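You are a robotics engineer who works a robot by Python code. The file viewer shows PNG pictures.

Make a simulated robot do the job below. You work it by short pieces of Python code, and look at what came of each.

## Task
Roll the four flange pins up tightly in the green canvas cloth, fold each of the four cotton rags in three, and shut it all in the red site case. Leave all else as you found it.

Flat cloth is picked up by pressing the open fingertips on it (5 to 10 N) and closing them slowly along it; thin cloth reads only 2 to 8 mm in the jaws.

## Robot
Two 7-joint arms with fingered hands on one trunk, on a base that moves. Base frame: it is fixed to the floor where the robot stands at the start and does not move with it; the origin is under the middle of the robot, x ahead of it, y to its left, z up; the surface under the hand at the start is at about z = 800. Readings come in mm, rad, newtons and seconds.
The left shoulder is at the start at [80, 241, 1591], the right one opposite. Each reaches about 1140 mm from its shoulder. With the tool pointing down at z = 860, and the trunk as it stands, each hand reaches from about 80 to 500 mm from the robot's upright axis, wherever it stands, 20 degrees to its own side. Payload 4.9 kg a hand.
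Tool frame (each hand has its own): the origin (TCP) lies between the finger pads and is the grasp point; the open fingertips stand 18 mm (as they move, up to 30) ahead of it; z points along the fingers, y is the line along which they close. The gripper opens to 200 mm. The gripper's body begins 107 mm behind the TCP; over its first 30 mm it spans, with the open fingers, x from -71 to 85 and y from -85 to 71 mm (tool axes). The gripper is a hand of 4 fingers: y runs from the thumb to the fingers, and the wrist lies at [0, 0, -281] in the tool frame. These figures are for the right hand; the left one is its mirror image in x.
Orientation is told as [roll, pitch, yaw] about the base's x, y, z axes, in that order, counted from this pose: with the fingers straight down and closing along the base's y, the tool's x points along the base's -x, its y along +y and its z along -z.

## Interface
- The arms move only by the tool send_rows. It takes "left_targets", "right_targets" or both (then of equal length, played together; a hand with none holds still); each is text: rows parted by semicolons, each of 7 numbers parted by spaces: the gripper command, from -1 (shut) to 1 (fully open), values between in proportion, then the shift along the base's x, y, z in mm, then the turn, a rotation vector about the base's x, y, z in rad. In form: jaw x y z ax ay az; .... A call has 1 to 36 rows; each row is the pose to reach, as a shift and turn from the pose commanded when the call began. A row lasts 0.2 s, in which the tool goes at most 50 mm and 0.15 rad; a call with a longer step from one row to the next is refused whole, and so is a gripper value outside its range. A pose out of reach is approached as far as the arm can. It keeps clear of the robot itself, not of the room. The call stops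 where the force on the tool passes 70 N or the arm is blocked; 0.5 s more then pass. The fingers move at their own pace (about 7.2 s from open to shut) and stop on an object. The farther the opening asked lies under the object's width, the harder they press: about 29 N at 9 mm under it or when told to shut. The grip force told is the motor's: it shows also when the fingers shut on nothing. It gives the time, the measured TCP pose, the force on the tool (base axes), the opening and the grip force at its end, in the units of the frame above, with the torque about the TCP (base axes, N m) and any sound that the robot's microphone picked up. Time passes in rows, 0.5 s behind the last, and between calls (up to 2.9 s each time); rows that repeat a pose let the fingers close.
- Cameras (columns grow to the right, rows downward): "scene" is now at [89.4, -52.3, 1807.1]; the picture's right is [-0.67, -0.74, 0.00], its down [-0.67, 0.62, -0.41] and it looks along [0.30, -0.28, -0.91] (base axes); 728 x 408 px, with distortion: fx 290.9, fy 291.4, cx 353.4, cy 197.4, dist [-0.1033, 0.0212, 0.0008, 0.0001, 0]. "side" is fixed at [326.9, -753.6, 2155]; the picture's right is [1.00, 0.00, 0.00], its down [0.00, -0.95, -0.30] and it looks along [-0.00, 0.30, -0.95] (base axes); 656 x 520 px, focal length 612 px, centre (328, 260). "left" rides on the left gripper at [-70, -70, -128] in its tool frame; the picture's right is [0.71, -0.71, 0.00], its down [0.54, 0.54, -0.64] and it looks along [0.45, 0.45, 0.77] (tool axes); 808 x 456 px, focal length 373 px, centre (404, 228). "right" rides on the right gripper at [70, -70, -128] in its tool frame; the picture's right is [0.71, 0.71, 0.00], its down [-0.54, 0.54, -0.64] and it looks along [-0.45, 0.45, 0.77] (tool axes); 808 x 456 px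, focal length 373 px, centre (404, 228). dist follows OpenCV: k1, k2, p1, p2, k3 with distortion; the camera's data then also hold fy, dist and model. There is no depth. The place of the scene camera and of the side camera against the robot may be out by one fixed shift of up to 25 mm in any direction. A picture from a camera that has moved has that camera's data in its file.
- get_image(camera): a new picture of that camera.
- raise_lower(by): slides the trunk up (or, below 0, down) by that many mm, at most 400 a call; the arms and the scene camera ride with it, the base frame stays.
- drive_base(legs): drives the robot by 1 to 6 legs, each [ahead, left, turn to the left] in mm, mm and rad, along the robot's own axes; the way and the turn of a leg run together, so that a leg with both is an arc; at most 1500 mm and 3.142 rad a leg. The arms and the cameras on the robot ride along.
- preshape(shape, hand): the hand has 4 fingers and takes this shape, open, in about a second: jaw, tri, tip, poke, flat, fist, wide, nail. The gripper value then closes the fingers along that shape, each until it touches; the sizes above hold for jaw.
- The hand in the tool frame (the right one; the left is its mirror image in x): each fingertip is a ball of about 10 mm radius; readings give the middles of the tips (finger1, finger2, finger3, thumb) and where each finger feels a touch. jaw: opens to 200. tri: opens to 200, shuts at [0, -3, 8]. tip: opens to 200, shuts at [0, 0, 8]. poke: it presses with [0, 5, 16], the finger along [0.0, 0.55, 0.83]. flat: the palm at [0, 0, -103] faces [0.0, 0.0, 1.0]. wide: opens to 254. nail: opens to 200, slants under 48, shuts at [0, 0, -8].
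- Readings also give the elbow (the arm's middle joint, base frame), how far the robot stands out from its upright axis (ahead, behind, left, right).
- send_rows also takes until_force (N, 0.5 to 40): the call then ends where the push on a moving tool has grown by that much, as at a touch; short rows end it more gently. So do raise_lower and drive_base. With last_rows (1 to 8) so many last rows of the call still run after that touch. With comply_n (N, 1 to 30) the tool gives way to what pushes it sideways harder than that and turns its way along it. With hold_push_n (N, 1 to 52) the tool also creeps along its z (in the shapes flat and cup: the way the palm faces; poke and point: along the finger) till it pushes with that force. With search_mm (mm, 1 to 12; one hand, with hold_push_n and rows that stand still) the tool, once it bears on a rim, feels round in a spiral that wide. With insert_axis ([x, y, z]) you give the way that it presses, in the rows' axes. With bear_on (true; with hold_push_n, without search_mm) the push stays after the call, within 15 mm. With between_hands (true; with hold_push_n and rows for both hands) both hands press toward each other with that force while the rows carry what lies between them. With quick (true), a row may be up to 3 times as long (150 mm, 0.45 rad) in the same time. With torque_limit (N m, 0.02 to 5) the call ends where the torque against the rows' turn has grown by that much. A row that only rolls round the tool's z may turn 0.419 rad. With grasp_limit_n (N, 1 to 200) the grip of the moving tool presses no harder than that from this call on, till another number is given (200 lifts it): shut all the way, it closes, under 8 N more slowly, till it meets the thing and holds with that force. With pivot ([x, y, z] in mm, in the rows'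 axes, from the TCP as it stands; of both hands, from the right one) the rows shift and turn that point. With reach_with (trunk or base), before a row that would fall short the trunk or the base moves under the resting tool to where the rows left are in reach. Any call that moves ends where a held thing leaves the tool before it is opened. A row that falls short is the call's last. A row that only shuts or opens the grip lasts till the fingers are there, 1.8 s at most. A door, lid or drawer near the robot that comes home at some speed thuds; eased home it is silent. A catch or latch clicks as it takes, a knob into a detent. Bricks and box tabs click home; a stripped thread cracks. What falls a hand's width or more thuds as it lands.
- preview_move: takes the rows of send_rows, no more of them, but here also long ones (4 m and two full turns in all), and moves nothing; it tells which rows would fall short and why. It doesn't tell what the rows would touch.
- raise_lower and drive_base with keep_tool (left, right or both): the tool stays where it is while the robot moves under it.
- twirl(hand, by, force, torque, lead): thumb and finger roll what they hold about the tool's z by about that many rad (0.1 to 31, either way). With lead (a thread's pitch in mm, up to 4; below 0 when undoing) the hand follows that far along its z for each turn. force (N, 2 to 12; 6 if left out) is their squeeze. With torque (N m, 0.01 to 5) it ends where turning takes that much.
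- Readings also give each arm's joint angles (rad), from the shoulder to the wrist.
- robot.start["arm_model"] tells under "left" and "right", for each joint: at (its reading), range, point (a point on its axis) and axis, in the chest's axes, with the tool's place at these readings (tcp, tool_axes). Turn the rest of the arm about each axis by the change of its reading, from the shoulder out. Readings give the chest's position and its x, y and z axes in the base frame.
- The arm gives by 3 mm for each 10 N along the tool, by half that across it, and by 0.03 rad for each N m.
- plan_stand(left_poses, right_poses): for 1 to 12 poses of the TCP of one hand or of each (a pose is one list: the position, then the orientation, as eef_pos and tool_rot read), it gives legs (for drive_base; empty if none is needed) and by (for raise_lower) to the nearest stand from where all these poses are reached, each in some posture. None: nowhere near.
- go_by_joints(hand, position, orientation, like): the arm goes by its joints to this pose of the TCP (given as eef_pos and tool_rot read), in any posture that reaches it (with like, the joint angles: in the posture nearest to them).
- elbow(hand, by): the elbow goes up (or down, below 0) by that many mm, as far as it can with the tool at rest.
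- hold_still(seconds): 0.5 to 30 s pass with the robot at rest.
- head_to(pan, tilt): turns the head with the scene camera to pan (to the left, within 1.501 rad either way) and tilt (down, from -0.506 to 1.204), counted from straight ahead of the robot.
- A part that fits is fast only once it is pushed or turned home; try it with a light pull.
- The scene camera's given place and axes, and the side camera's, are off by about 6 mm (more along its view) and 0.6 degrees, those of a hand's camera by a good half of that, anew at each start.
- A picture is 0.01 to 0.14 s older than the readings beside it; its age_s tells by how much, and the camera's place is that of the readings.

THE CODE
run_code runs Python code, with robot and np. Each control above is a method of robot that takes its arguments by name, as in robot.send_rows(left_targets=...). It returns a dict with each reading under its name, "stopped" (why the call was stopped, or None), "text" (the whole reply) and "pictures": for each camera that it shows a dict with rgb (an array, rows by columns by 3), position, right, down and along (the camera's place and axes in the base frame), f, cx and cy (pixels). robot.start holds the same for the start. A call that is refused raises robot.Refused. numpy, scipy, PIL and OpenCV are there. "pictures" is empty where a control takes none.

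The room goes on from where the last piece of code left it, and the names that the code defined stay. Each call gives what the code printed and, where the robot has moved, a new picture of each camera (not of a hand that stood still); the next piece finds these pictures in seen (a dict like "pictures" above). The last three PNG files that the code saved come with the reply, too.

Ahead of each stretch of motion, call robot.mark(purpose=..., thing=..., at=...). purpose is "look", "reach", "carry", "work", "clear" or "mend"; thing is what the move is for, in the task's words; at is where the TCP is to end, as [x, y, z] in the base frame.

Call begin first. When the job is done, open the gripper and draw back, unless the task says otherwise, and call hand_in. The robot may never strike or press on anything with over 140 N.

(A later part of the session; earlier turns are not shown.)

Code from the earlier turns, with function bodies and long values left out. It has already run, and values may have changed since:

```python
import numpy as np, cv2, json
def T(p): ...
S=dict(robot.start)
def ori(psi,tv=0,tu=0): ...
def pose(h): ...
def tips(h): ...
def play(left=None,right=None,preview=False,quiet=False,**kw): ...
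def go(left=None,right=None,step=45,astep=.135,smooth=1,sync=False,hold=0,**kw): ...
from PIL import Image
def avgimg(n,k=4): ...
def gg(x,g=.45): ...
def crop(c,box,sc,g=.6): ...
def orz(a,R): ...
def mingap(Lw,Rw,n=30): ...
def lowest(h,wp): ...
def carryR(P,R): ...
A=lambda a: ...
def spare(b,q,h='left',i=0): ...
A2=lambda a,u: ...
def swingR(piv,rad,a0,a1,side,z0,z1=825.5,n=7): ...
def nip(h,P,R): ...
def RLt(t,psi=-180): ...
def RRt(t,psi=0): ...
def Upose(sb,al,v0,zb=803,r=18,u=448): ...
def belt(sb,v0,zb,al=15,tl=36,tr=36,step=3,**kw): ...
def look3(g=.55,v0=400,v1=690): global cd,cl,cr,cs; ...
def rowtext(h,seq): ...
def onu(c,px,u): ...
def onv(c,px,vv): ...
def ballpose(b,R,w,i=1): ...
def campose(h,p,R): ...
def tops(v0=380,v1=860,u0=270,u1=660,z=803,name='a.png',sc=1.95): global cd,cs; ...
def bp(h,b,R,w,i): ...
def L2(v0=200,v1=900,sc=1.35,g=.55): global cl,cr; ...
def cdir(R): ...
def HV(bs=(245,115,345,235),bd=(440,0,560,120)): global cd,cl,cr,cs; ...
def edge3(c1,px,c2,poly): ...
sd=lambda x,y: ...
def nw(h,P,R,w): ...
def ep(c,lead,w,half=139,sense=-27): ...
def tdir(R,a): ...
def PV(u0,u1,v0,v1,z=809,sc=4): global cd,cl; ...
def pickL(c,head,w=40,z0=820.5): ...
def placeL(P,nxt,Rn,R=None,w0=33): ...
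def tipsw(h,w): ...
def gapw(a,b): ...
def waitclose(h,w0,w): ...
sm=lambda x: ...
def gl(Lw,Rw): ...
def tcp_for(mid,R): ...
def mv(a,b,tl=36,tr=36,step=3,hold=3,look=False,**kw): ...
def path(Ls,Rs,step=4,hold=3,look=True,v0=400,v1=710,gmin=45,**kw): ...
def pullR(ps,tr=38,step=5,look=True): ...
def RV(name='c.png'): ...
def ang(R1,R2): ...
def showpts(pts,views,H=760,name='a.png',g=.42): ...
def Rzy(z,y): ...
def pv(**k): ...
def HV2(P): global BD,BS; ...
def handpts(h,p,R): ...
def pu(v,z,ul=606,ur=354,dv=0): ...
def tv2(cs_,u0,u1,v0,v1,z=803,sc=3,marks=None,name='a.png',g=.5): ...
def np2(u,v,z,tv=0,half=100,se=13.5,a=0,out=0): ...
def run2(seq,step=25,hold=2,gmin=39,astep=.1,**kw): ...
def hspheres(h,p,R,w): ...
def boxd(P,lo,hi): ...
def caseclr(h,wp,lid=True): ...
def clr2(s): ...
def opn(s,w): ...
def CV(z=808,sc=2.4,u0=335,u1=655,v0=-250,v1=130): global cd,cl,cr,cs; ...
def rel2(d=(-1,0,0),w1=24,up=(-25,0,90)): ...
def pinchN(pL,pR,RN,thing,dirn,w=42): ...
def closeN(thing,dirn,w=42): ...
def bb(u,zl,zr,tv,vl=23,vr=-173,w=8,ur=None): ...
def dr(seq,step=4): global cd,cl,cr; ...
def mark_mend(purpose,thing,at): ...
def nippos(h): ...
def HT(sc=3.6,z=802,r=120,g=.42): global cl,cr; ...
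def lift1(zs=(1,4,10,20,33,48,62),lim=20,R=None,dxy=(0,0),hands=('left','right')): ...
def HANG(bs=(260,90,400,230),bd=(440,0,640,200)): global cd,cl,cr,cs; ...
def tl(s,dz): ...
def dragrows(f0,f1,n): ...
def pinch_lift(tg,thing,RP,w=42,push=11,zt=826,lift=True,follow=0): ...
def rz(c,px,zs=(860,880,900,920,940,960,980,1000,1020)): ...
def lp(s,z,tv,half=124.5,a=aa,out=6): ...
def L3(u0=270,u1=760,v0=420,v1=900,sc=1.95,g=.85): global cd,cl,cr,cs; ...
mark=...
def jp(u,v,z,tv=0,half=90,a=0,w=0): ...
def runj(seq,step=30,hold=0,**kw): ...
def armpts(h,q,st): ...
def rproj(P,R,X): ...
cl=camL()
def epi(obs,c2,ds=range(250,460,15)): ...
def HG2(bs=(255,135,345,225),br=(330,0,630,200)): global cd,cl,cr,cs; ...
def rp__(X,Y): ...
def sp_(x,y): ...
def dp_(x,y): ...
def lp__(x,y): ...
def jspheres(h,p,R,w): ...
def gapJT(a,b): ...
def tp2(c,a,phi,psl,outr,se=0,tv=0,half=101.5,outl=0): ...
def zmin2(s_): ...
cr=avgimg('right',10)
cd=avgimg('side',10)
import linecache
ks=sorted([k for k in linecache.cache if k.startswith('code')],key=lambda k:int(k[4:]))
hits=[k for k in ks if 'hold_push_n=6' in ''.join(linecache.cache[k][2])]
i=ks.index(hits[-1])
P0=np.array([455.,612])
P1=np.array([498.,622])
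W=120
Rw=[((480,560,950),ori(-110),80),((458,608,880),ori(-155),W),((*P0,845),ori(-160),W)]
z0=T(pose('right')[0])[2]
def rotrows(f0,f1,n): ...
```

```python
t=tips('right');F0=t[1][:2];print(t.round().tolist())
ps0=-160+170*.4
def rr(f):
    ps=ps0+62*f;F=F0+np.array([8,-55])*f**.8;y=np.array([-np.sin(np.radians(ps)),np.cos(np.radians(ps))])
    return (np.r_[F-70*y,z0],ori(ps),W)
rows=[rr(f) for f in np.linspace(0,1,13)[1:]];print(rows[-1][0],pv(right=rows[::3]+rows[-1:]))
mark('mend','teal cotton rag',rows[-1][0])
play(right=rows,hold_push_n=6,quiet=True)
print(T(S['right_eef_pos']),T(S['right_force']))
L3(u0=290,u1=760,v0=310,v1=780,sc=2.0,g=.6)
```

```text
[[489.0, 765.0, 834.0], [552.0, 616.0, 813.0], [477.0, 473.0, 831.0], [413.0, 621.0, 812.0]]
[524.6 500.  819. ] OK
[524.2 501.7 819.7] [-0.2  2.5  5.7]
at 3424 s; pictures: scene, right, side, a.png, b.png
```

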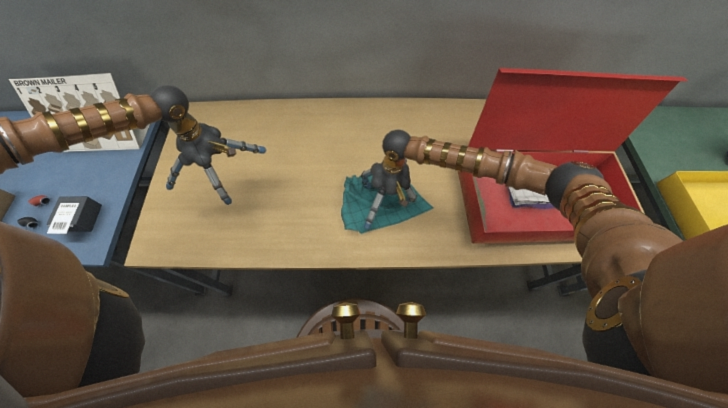

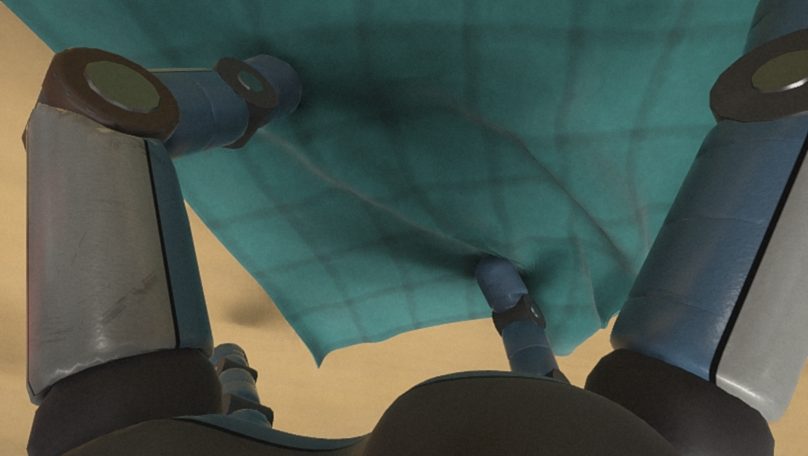

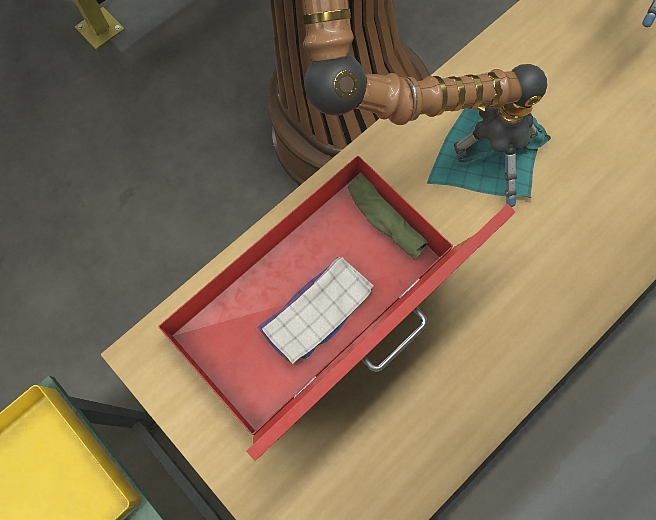

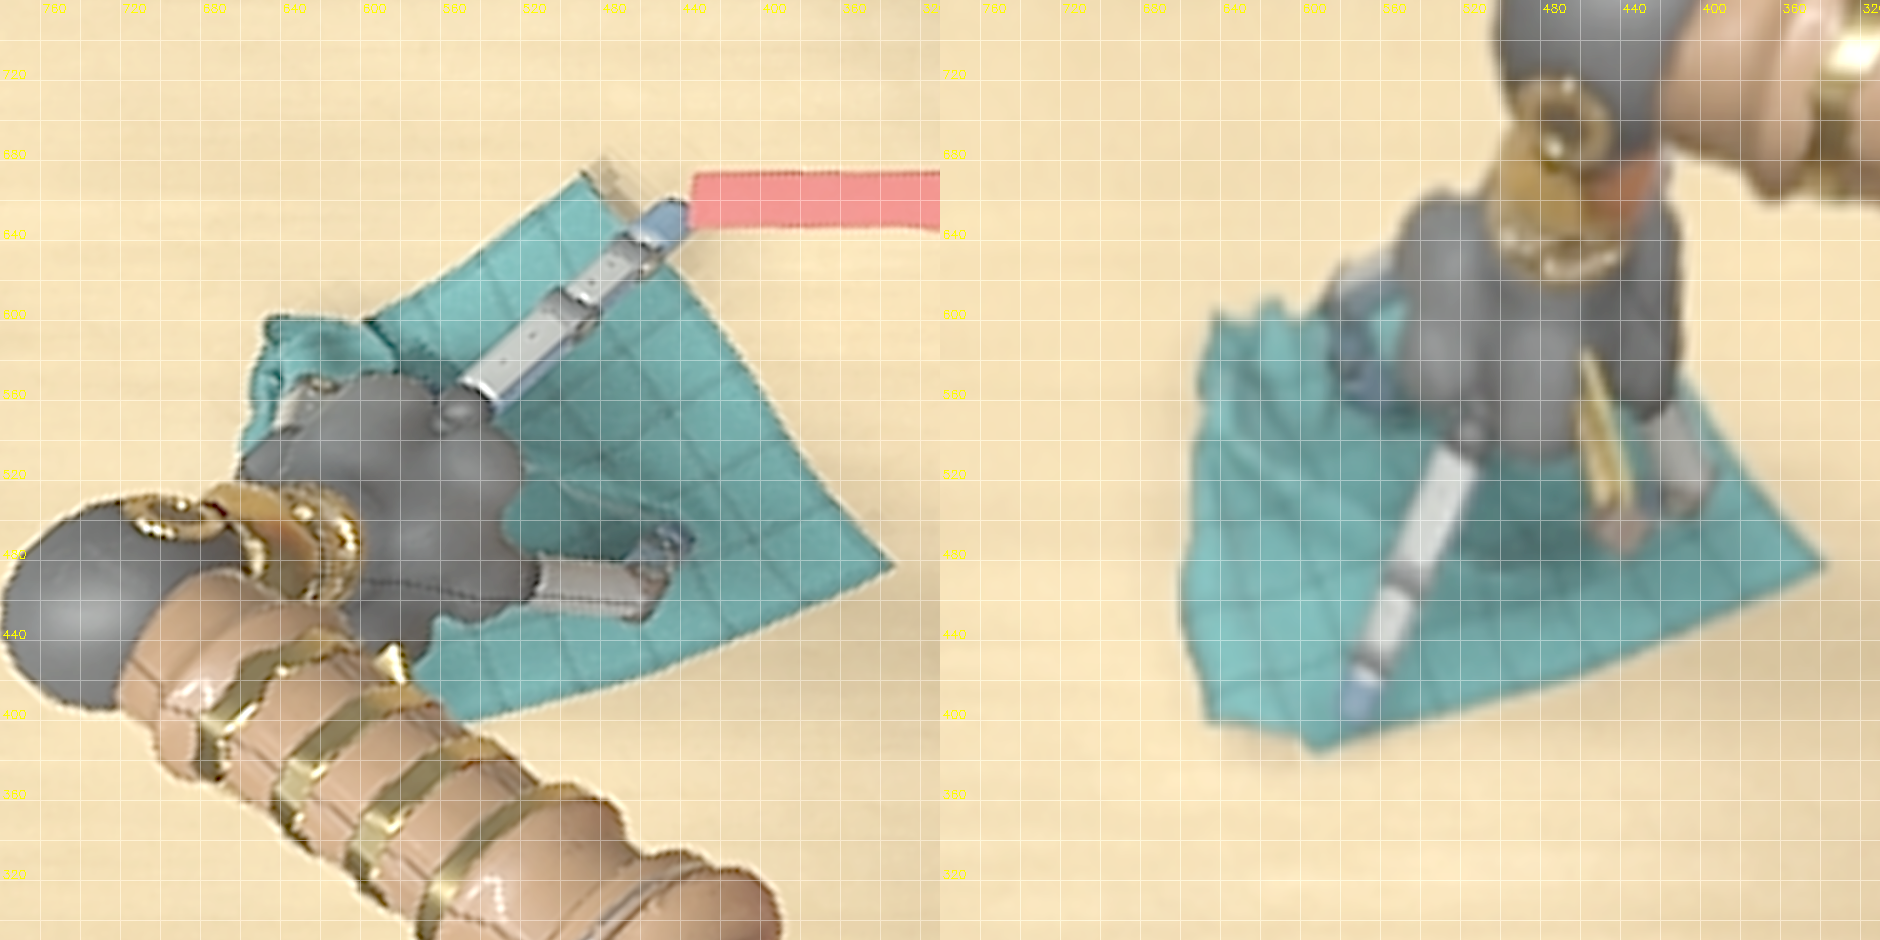

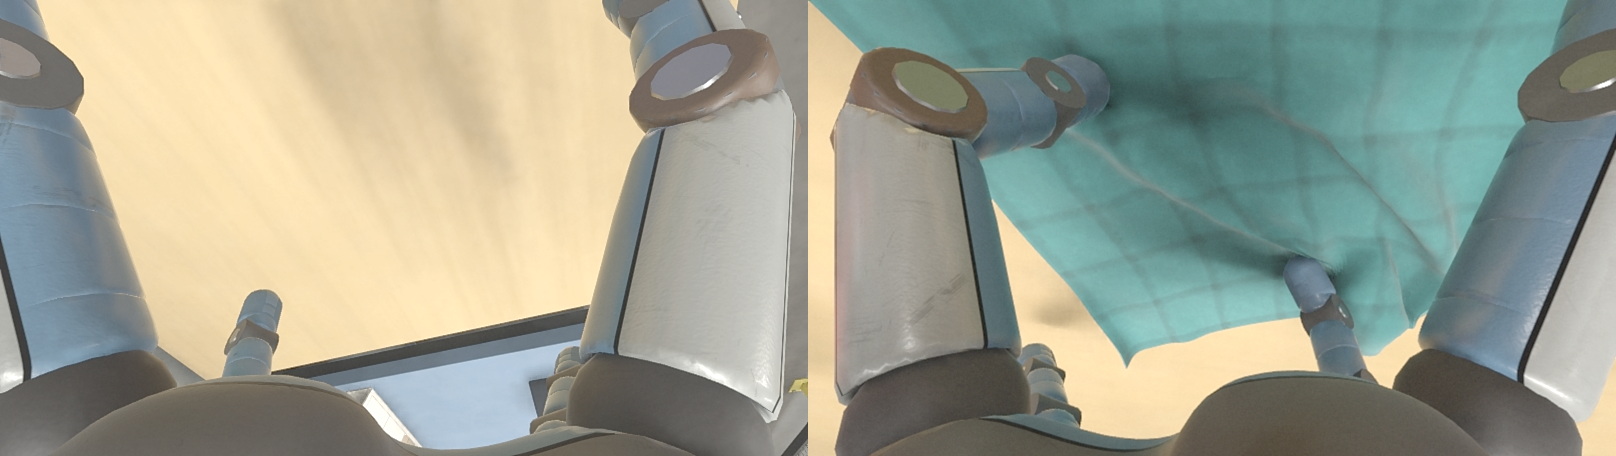

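```python
RP=ori(-128.5);PL=np.array([591.,555]);PR=np.array([433.,433])
p=T(pose('right')[0]);R0r=pose('right')[1];q=T(pose('left')[0])
seq=[((q+[0,-10,0],ori(-68),170),(p+[0,0,22],R0r,110)),
     ((q+[20,-90,-15],ori(-85),110),(p+[-25,-15,70],ori(-50),80)),
     ((np.array([600.,800,945]),ori(-112),60),(np.array([445.,440,890]),ori(-110),45)),
     ((np.array([610.,660,905]),RP,41),(np.r_[PR,868],RP,41)),
     ((np.r_[PL+[0,10],868],RP,41),(np.r_[PR,852],RP,41))]
Lw=[s[0] for s in seq];Rw=[s[1] for s in seq];print(min(mingap(Lw,Rw,60)),pv(left=Lw,right=Rw,sync=True),[round(min(caseclr('right',w).values())) for w in Rw])
mark('reach','teal cotton rag',[*PL,820])
run2(seq,step=40,hold=0,astep=.135)
HT(r=125,sc=3.45,g=.5)
Image.fromarray(np.hstack([gg(cl['rgb'],.5),gg(cr['rgb'],.5)])).save('b.png')
```

```text
(6, 275) OK [172, 134, 63, 80, 80]
Traceback (most recent call last):
  File "code788", line 10, in <module>
    run2(seq,step=40,hold=0,astep=.135)
    ~~~~^^^^^^^^^^^^^^^^^^^^^^^^^^^^^^^
  File "code638", line 7, in run2
    assert g[0]>=gmin and s=='OK',(g,s)
           ^^^^^^^^^^^^^^^^^^^^^^
AssertionError: ((6, 294), 'OK')
at 3424 s; pictures: scene, side
```

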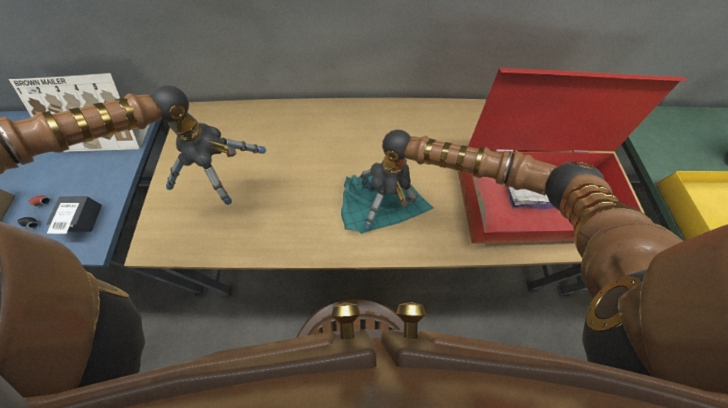

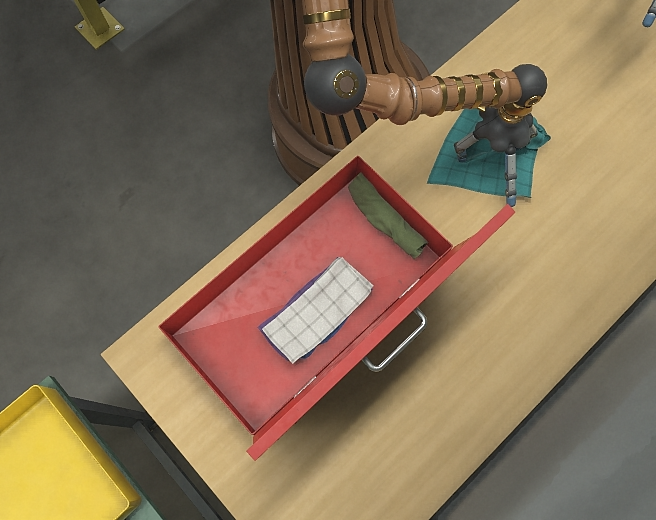

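```python
RP=ori(-155.5)
seq=[((q+[0,-10,0],ori(-68),170),(p+[0,0,22],R0r,110)),
     ((q+[20,-70,-15],ori(-92),110),(p+[-25,-15,70],ori(-55),80)),
     ((np.array([590.,820,945]),ori(-130),60),(np.array([445.,440,890]),ori(-125),45)),
     ((np.array([590.,680,905]),RP,41),(np.r_[PR,868],RP,41)),
     ((np.r_[PL+[-8,15],868],RP,41),(np.r_[PR,852],RP,41))]
Lw=[s[0] for s in seq];Rw=[s[1] for s in seq];print(min(mingap(Lw,Rw,60)),pv(left=Lw,right=Rw,sync=True),[round(min(caseclr('right',w).values())) for w in Rw])
mark('reach','teal cotton rag',[*PL,820])
run2(seq,step=40,hold=0,astep=.135)
HT(r=125,sc=3.45,g=.5)
Image.fromarray(np.hstack([gg(cl['rgb'],.5),gg(cr['rgb'],.5)])).save('b.png')
print(S['right_joint angles'],S['left_joint angles'])
```

```text
(41, 204) OK [172, 128, 81, 118, 118]
gap (41, 204) FL [ 1.2  1.5 -2.5] FR [-0.2 -0.9 -0.1] tipd 60.4 60.5 None
[1.375, 0.52, -1.96, 1.958, 0.499, -1.714, 1.861] [0.234, 1.265, -2.019, 1.408, 1.304, -1.093, 0.176]
at 3430 s; pictures: scene, right, left, side, a.png, b.png
```

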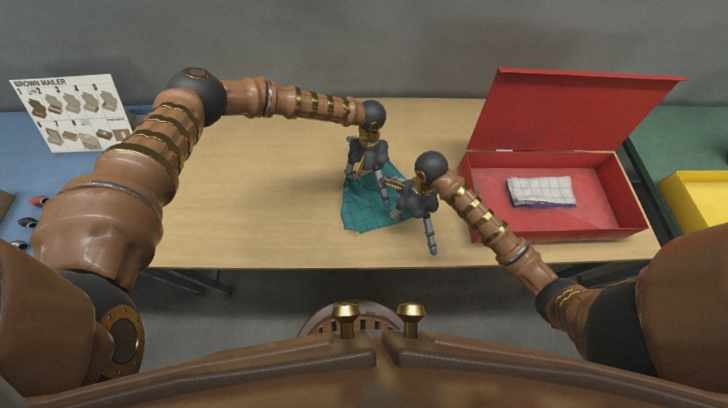

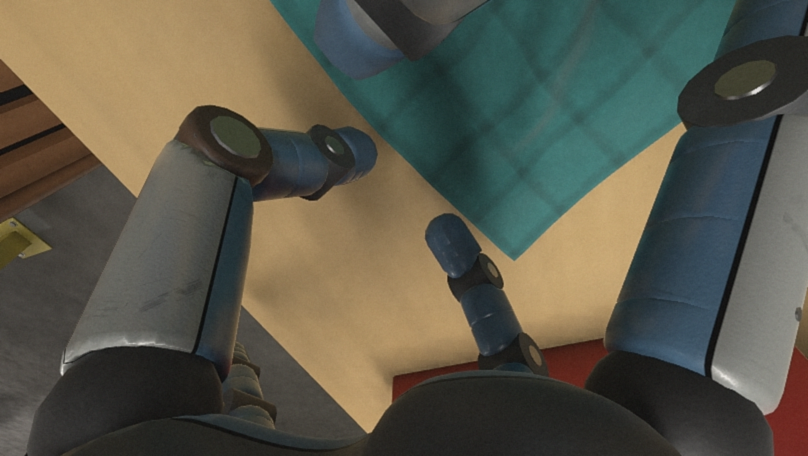

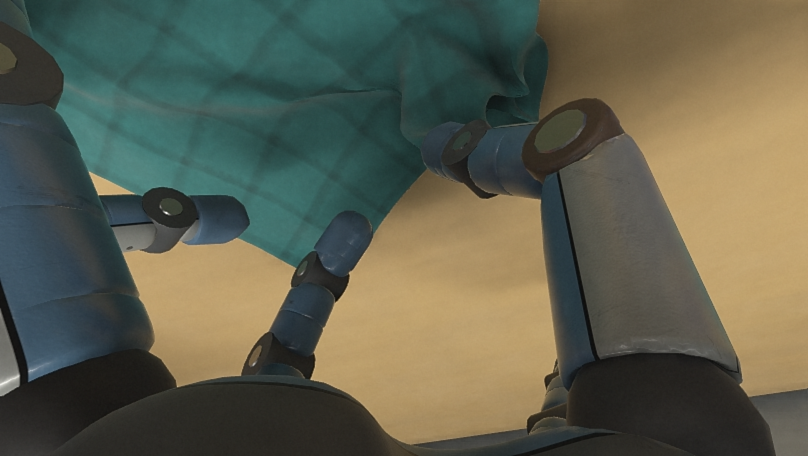

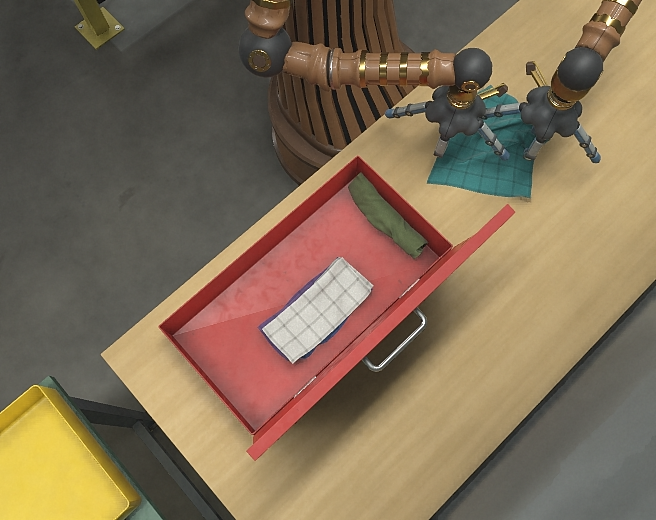

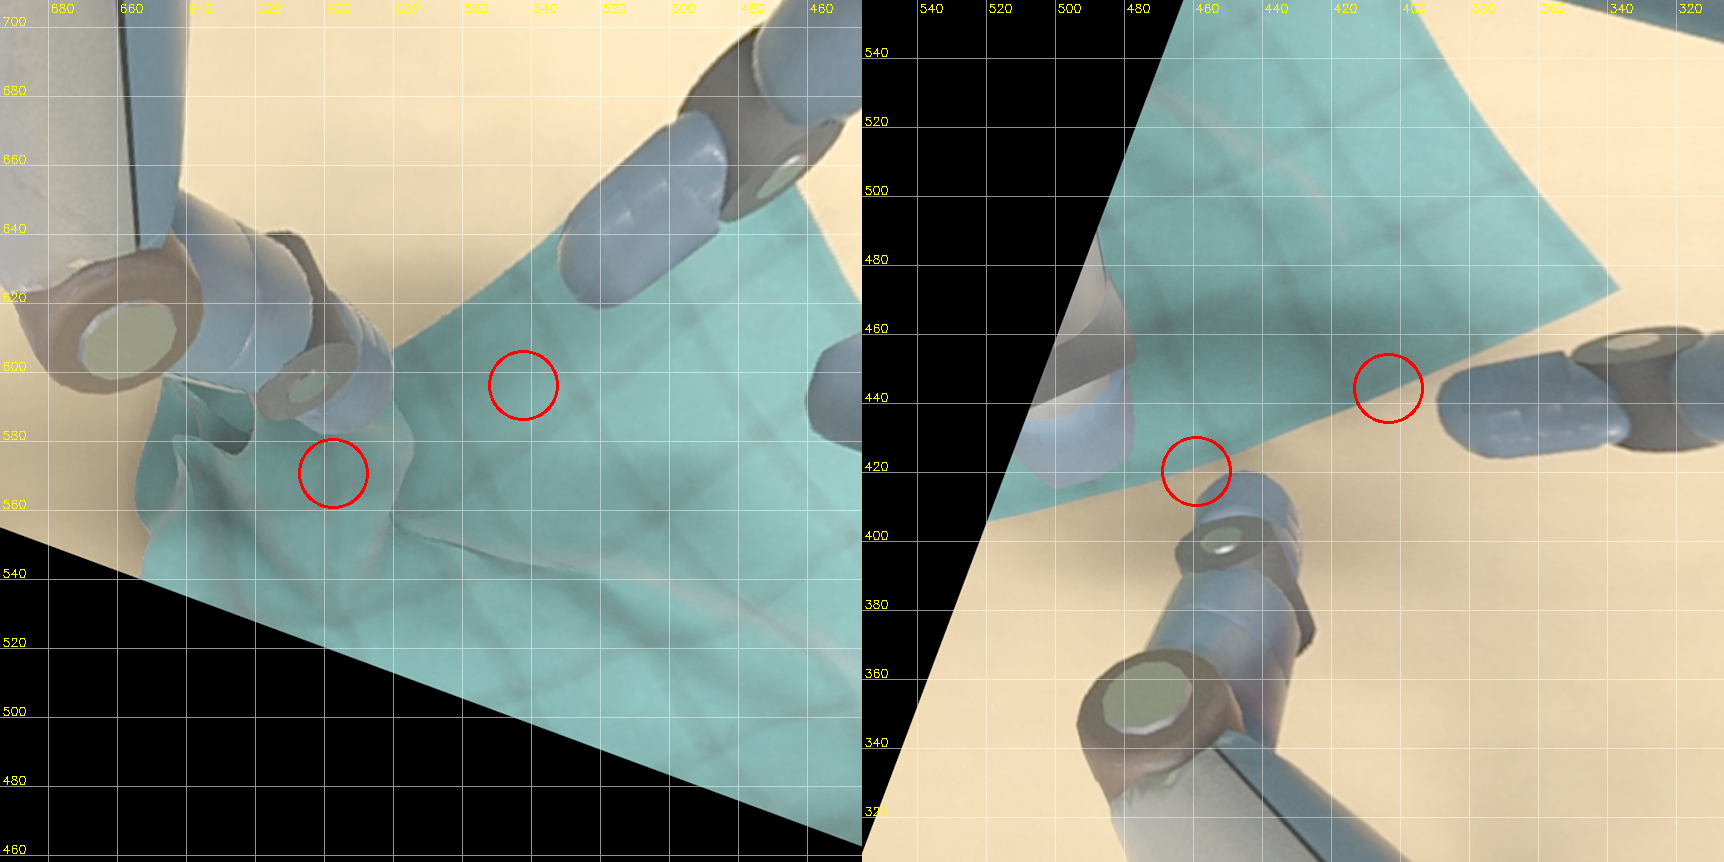

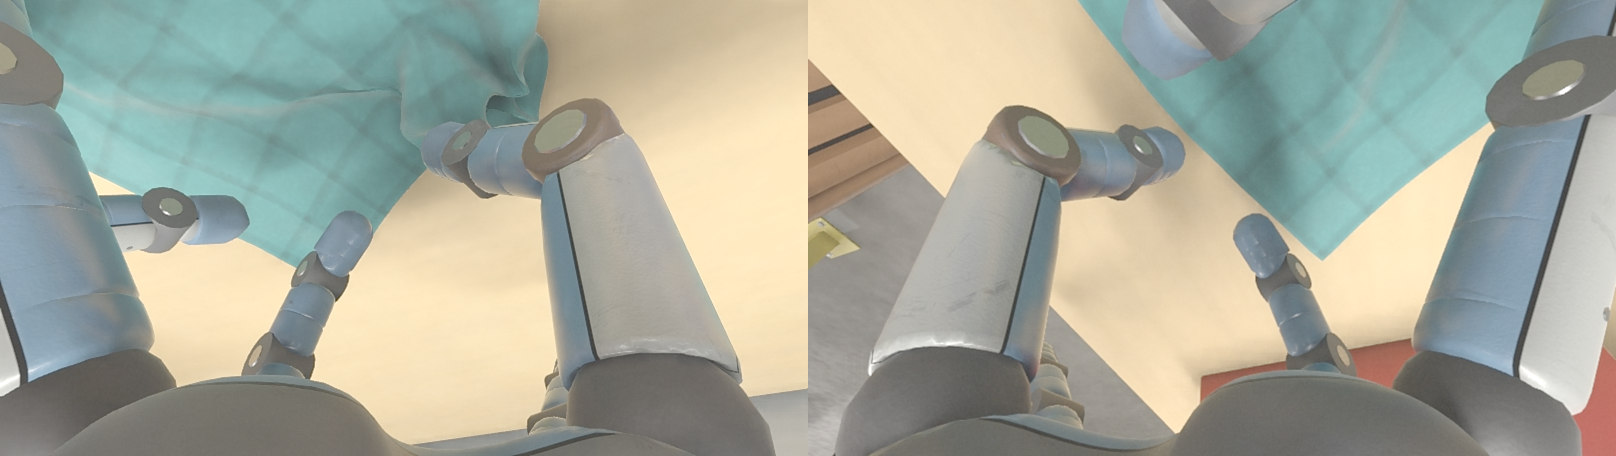

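```python
PR=np.array([453.,442]);yv=np.array([-np.sin(np.radians(-155.5)),np.cos(np.radians(-155.5))]);print(yv)
Fb=np.array([600.,547]);RT_=orz(-65.5,ori(-90,1.8,0))
def lw(F,w,z): return (np.r_[F-yv*(w/2+10),z],RT_,w)
L1=[lw(Fb,84,858),lw(Fb,84,838),lw(Fb,84,828)];R1=[(np.r_[PR,846],RP,41),(np.r_[PR,834],RP,41),(np.r_[PR,826],RP,41)]
print(min(mingap(L1,R1)),L1[-1][0],lowest('left',L1[-1]))
mark('mend','teal cotton rag',L1[-1][0])
run2(list(zip(L1,R1)),step=8,hold=0)
play(left=[lw(Fb,84,824)]*4,right=[(np.r_[PR,822],RP,41)]*4,hold_push_n=8,quiet=True)
zl=T(pose('left')[0])[2];zr=T(pose('right')[0])[2];print(zl,zr,T(S['left_force']),T(S['right_force']),tips('left').round().tolist(),S['left_touch'])
```

```text
[ 0.4 -0.9]
(39, 198) [578.4 594.3 828. ] [841, 819, 841, 822]
gap (39, 198) FL [-1.3  1.1 -2.2] FR [-0.2  1.  -0.7] tipd 103.2 60.5 None
819.8 818.9 [-1.   0.5  8.5] [-0.6 -0.4  9.4] [[446.0, 532.0, 834.0], [600.0, 547.0, 811.0], [713.0, 653.0, 832.0], [557.0, 640.0, 813.0]] [None, [1.0, 48.9, 19.2], None, None]
at 3433 s; pictures: scene, right, left, side
```

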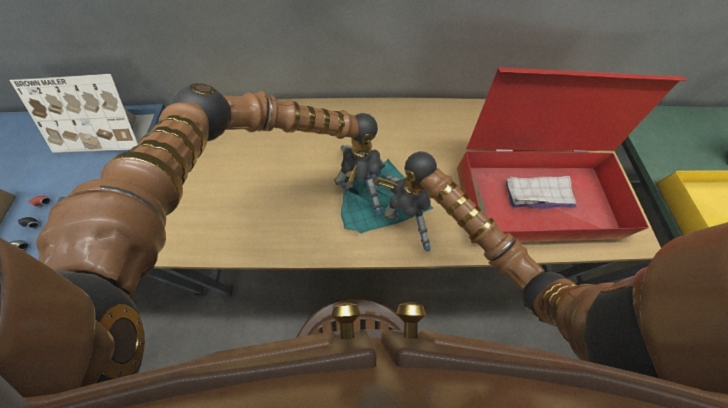

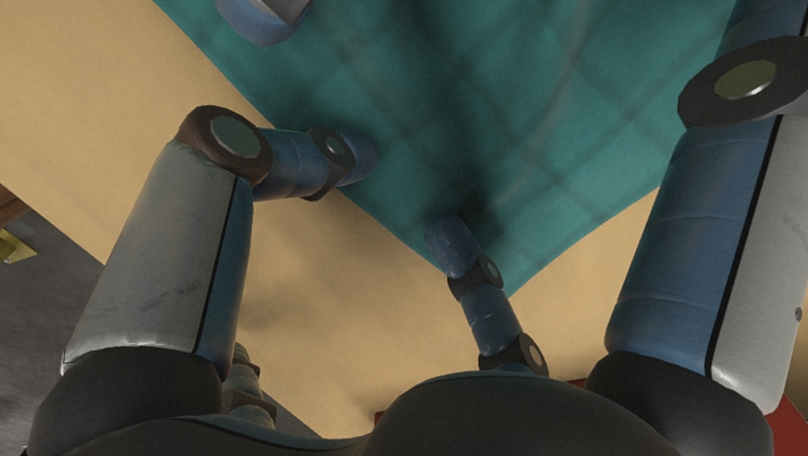

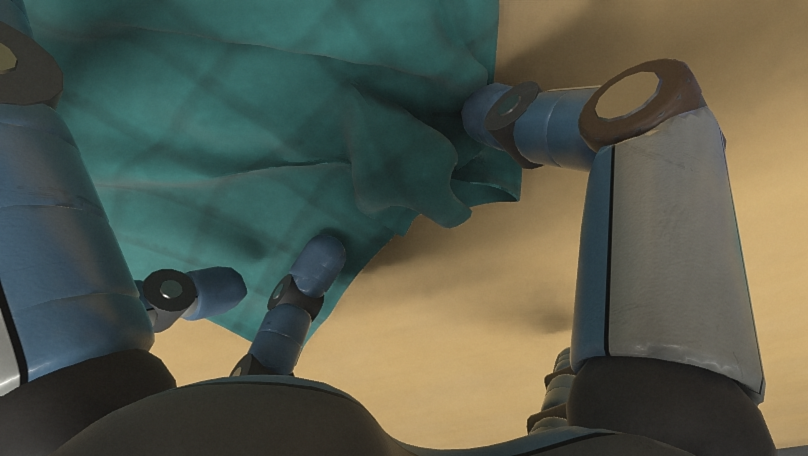

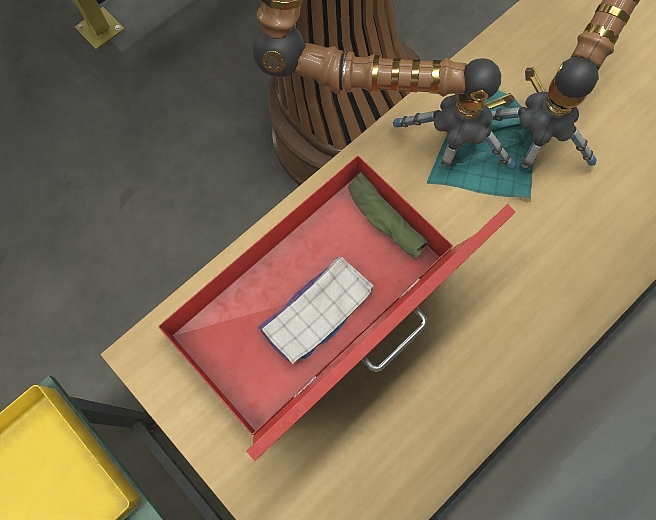

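```python
RT_=orz(-65.5,ori(-90,0.2,0));out=np.array([.82,.57])
Lr=[lw(Fb,84,zl-.3)]*2+[lw(Fb+out*11*f,84+66*f,zl-.5) for f in np.linspace(0,1,13)[1:]]
Rr=[(np.r_[PR,zr],RP,41)]*len(Lr)
play(left=Lr,right=Rr,hold_push_n=8,quiet=True)
print(T(S['left_force']),T(S['right_force']),tips('left').round().tolist(),S['left_touch'])
HT(r=125,sc=3.45,g=.5)
Image.fromarray(np.hstack([gg(cl['rgb'],.5),gg(cr['rgb'],.5)])).save('b.png')
```

```text
[-2.3  1.3  7.2] [-1.4  1.2  6. ] [[439.0, 571.0, 831.0], [611.0, 546.0, 811.0], [707.0, 690.0, 831.0], [539.0, 707.0, 810.0]] [None, [1.5, 97.2, 17.6], None, [2.0, -89.8, 17.9]]
at 3436 s; pictures: scene, left, side, a.png, b.png
```

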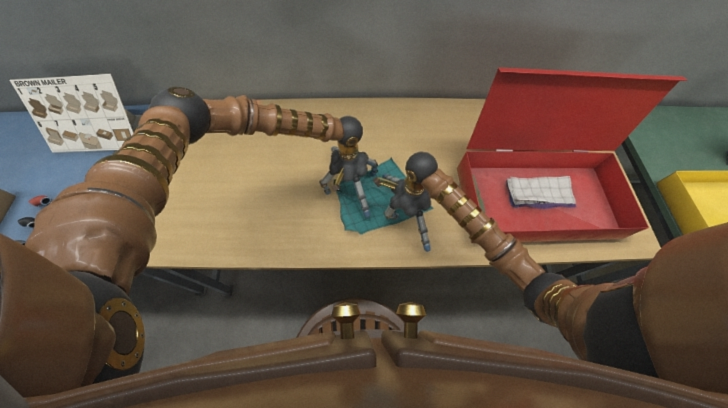

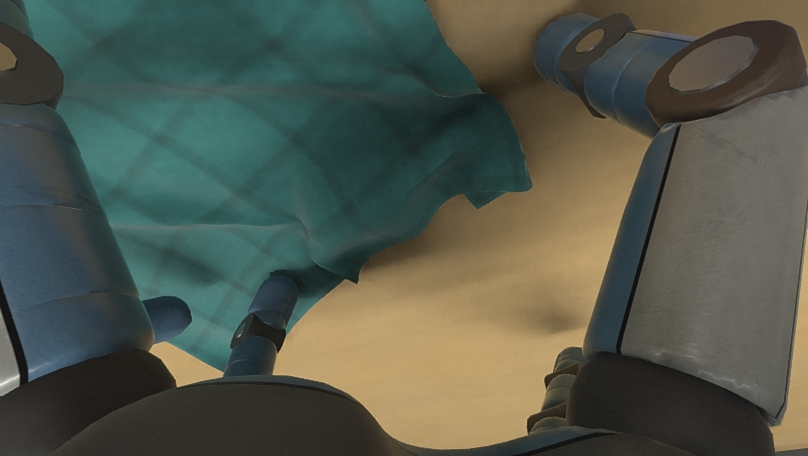

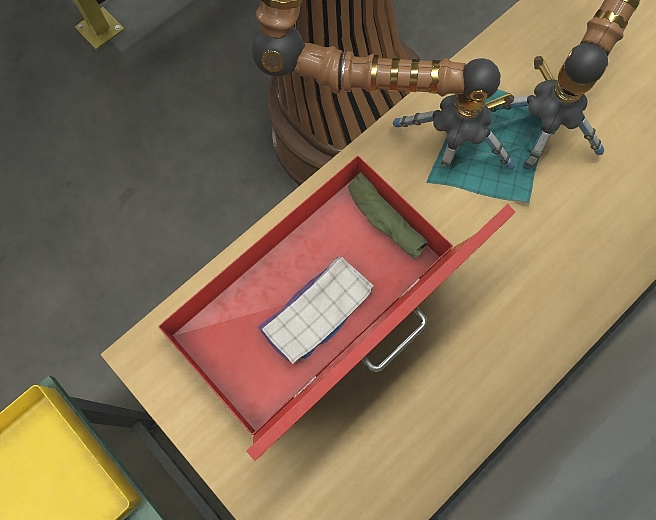

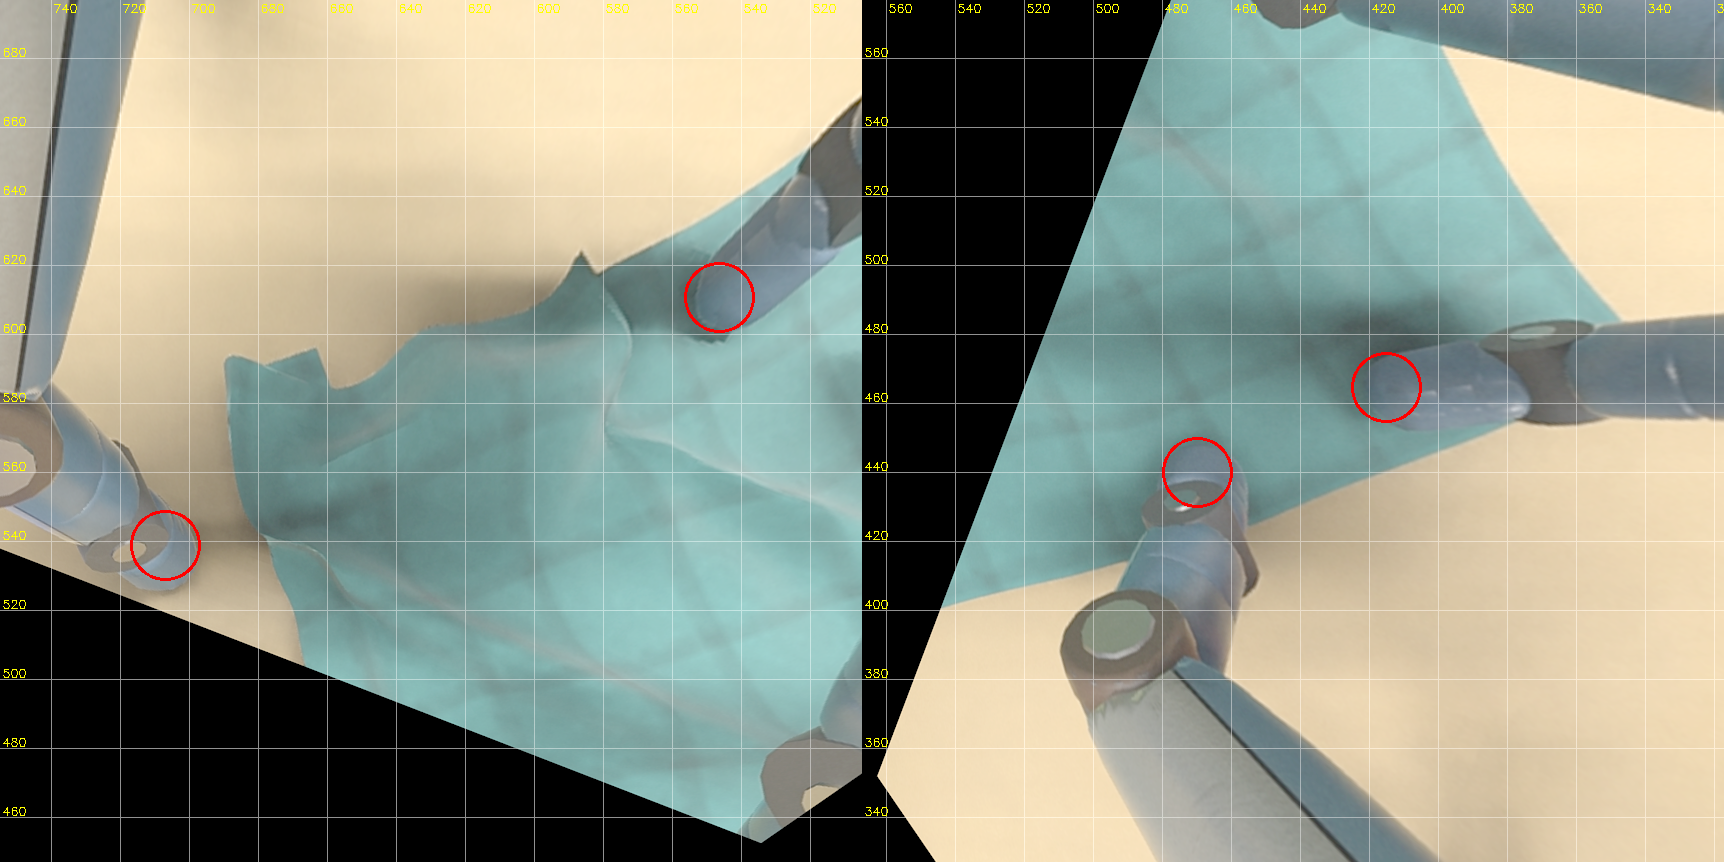

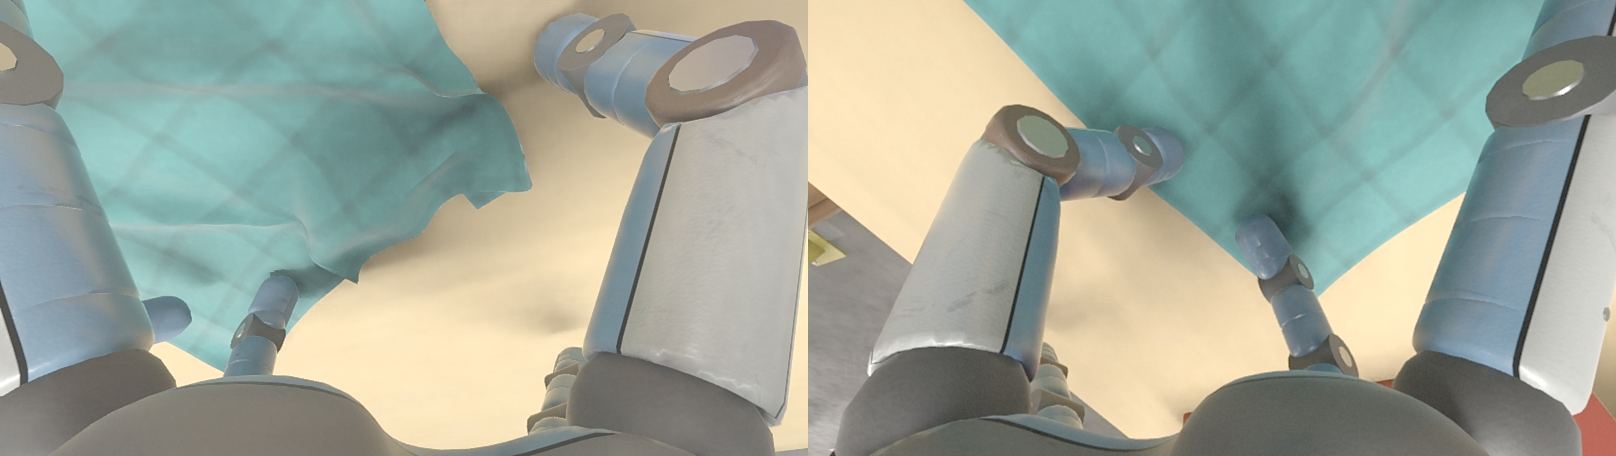

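```python
F1=tips('left')[1][:2];print(F1)
RT_=orz(-62,ori(-90,0.0,0));yv=np.array([np.cos(np.radians(-62)),np.sin(np.radians(-62))])
F2=F1+[2,-1]
zl=T(pose('left')[0])[2]
Lr=[lw(F2,150,zl+8),lw(F2,146,zl+20)]+[lw(F2,w,zl+26) for w in np.linspace(140,66,14)]+[lw(F2,66,zl+z) for z in (24,16,9,5)]
Rr=[(np.r_[PR,zr],RP,41)]*len(Lr)
print(min(mingap([Lr[0],Lr[8],Lr[-1]],Rr[:3])),F2-yv*86)
play(left=Lr,quiet=True)
play(left=[lw(F2,66,zl+2)]*3,hold_push_n=9,quiet=True)
zl=T(pose('left')[0])[2]
print(T(S['left_force']),tips('left').round().tolist(),S['left_touch'])
play(left=[lw(F2+out*4*f,66+33*f,zl) for f in np.linspace(0,1,8)[1:]],hold_push_n=9,quiet=True)
print(T(S['left_force']),T(S['right_force']),tips('left').round().tolist(),S['left_touch'])
HT(r=125,sc=3.45,g=.5)
cd=avgimg('side',6);tv2((cd,),420,720,310,700,z=802,sc=3,g=.55,name='b.png')
```

```text
[610.7 546.4]
(33, 203) [572.3 621.3]
[-3.9  0.7  9.7] [[464.0, 515.0, 832.0], [612.0, 547.0, 812.0], [721.0, 652.0, 831.0], [573.0, 621.0, 811.0]] [None, None, None, [0.0, -45.0, 19.1]]
[-0.5  0.5 -1.4] [-0.5  0.5  5.1] [[463.0, 535.0, 825.0], [607.0, 565.0, 812.0], [712.0, 667.0, 826.0], [566.0, 641.0, 812.0]] [None, None, None, [0.0, -45.0, 19.1]]
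at 3445 s; pictures: scene, right, left, side, a.png, b.png
```

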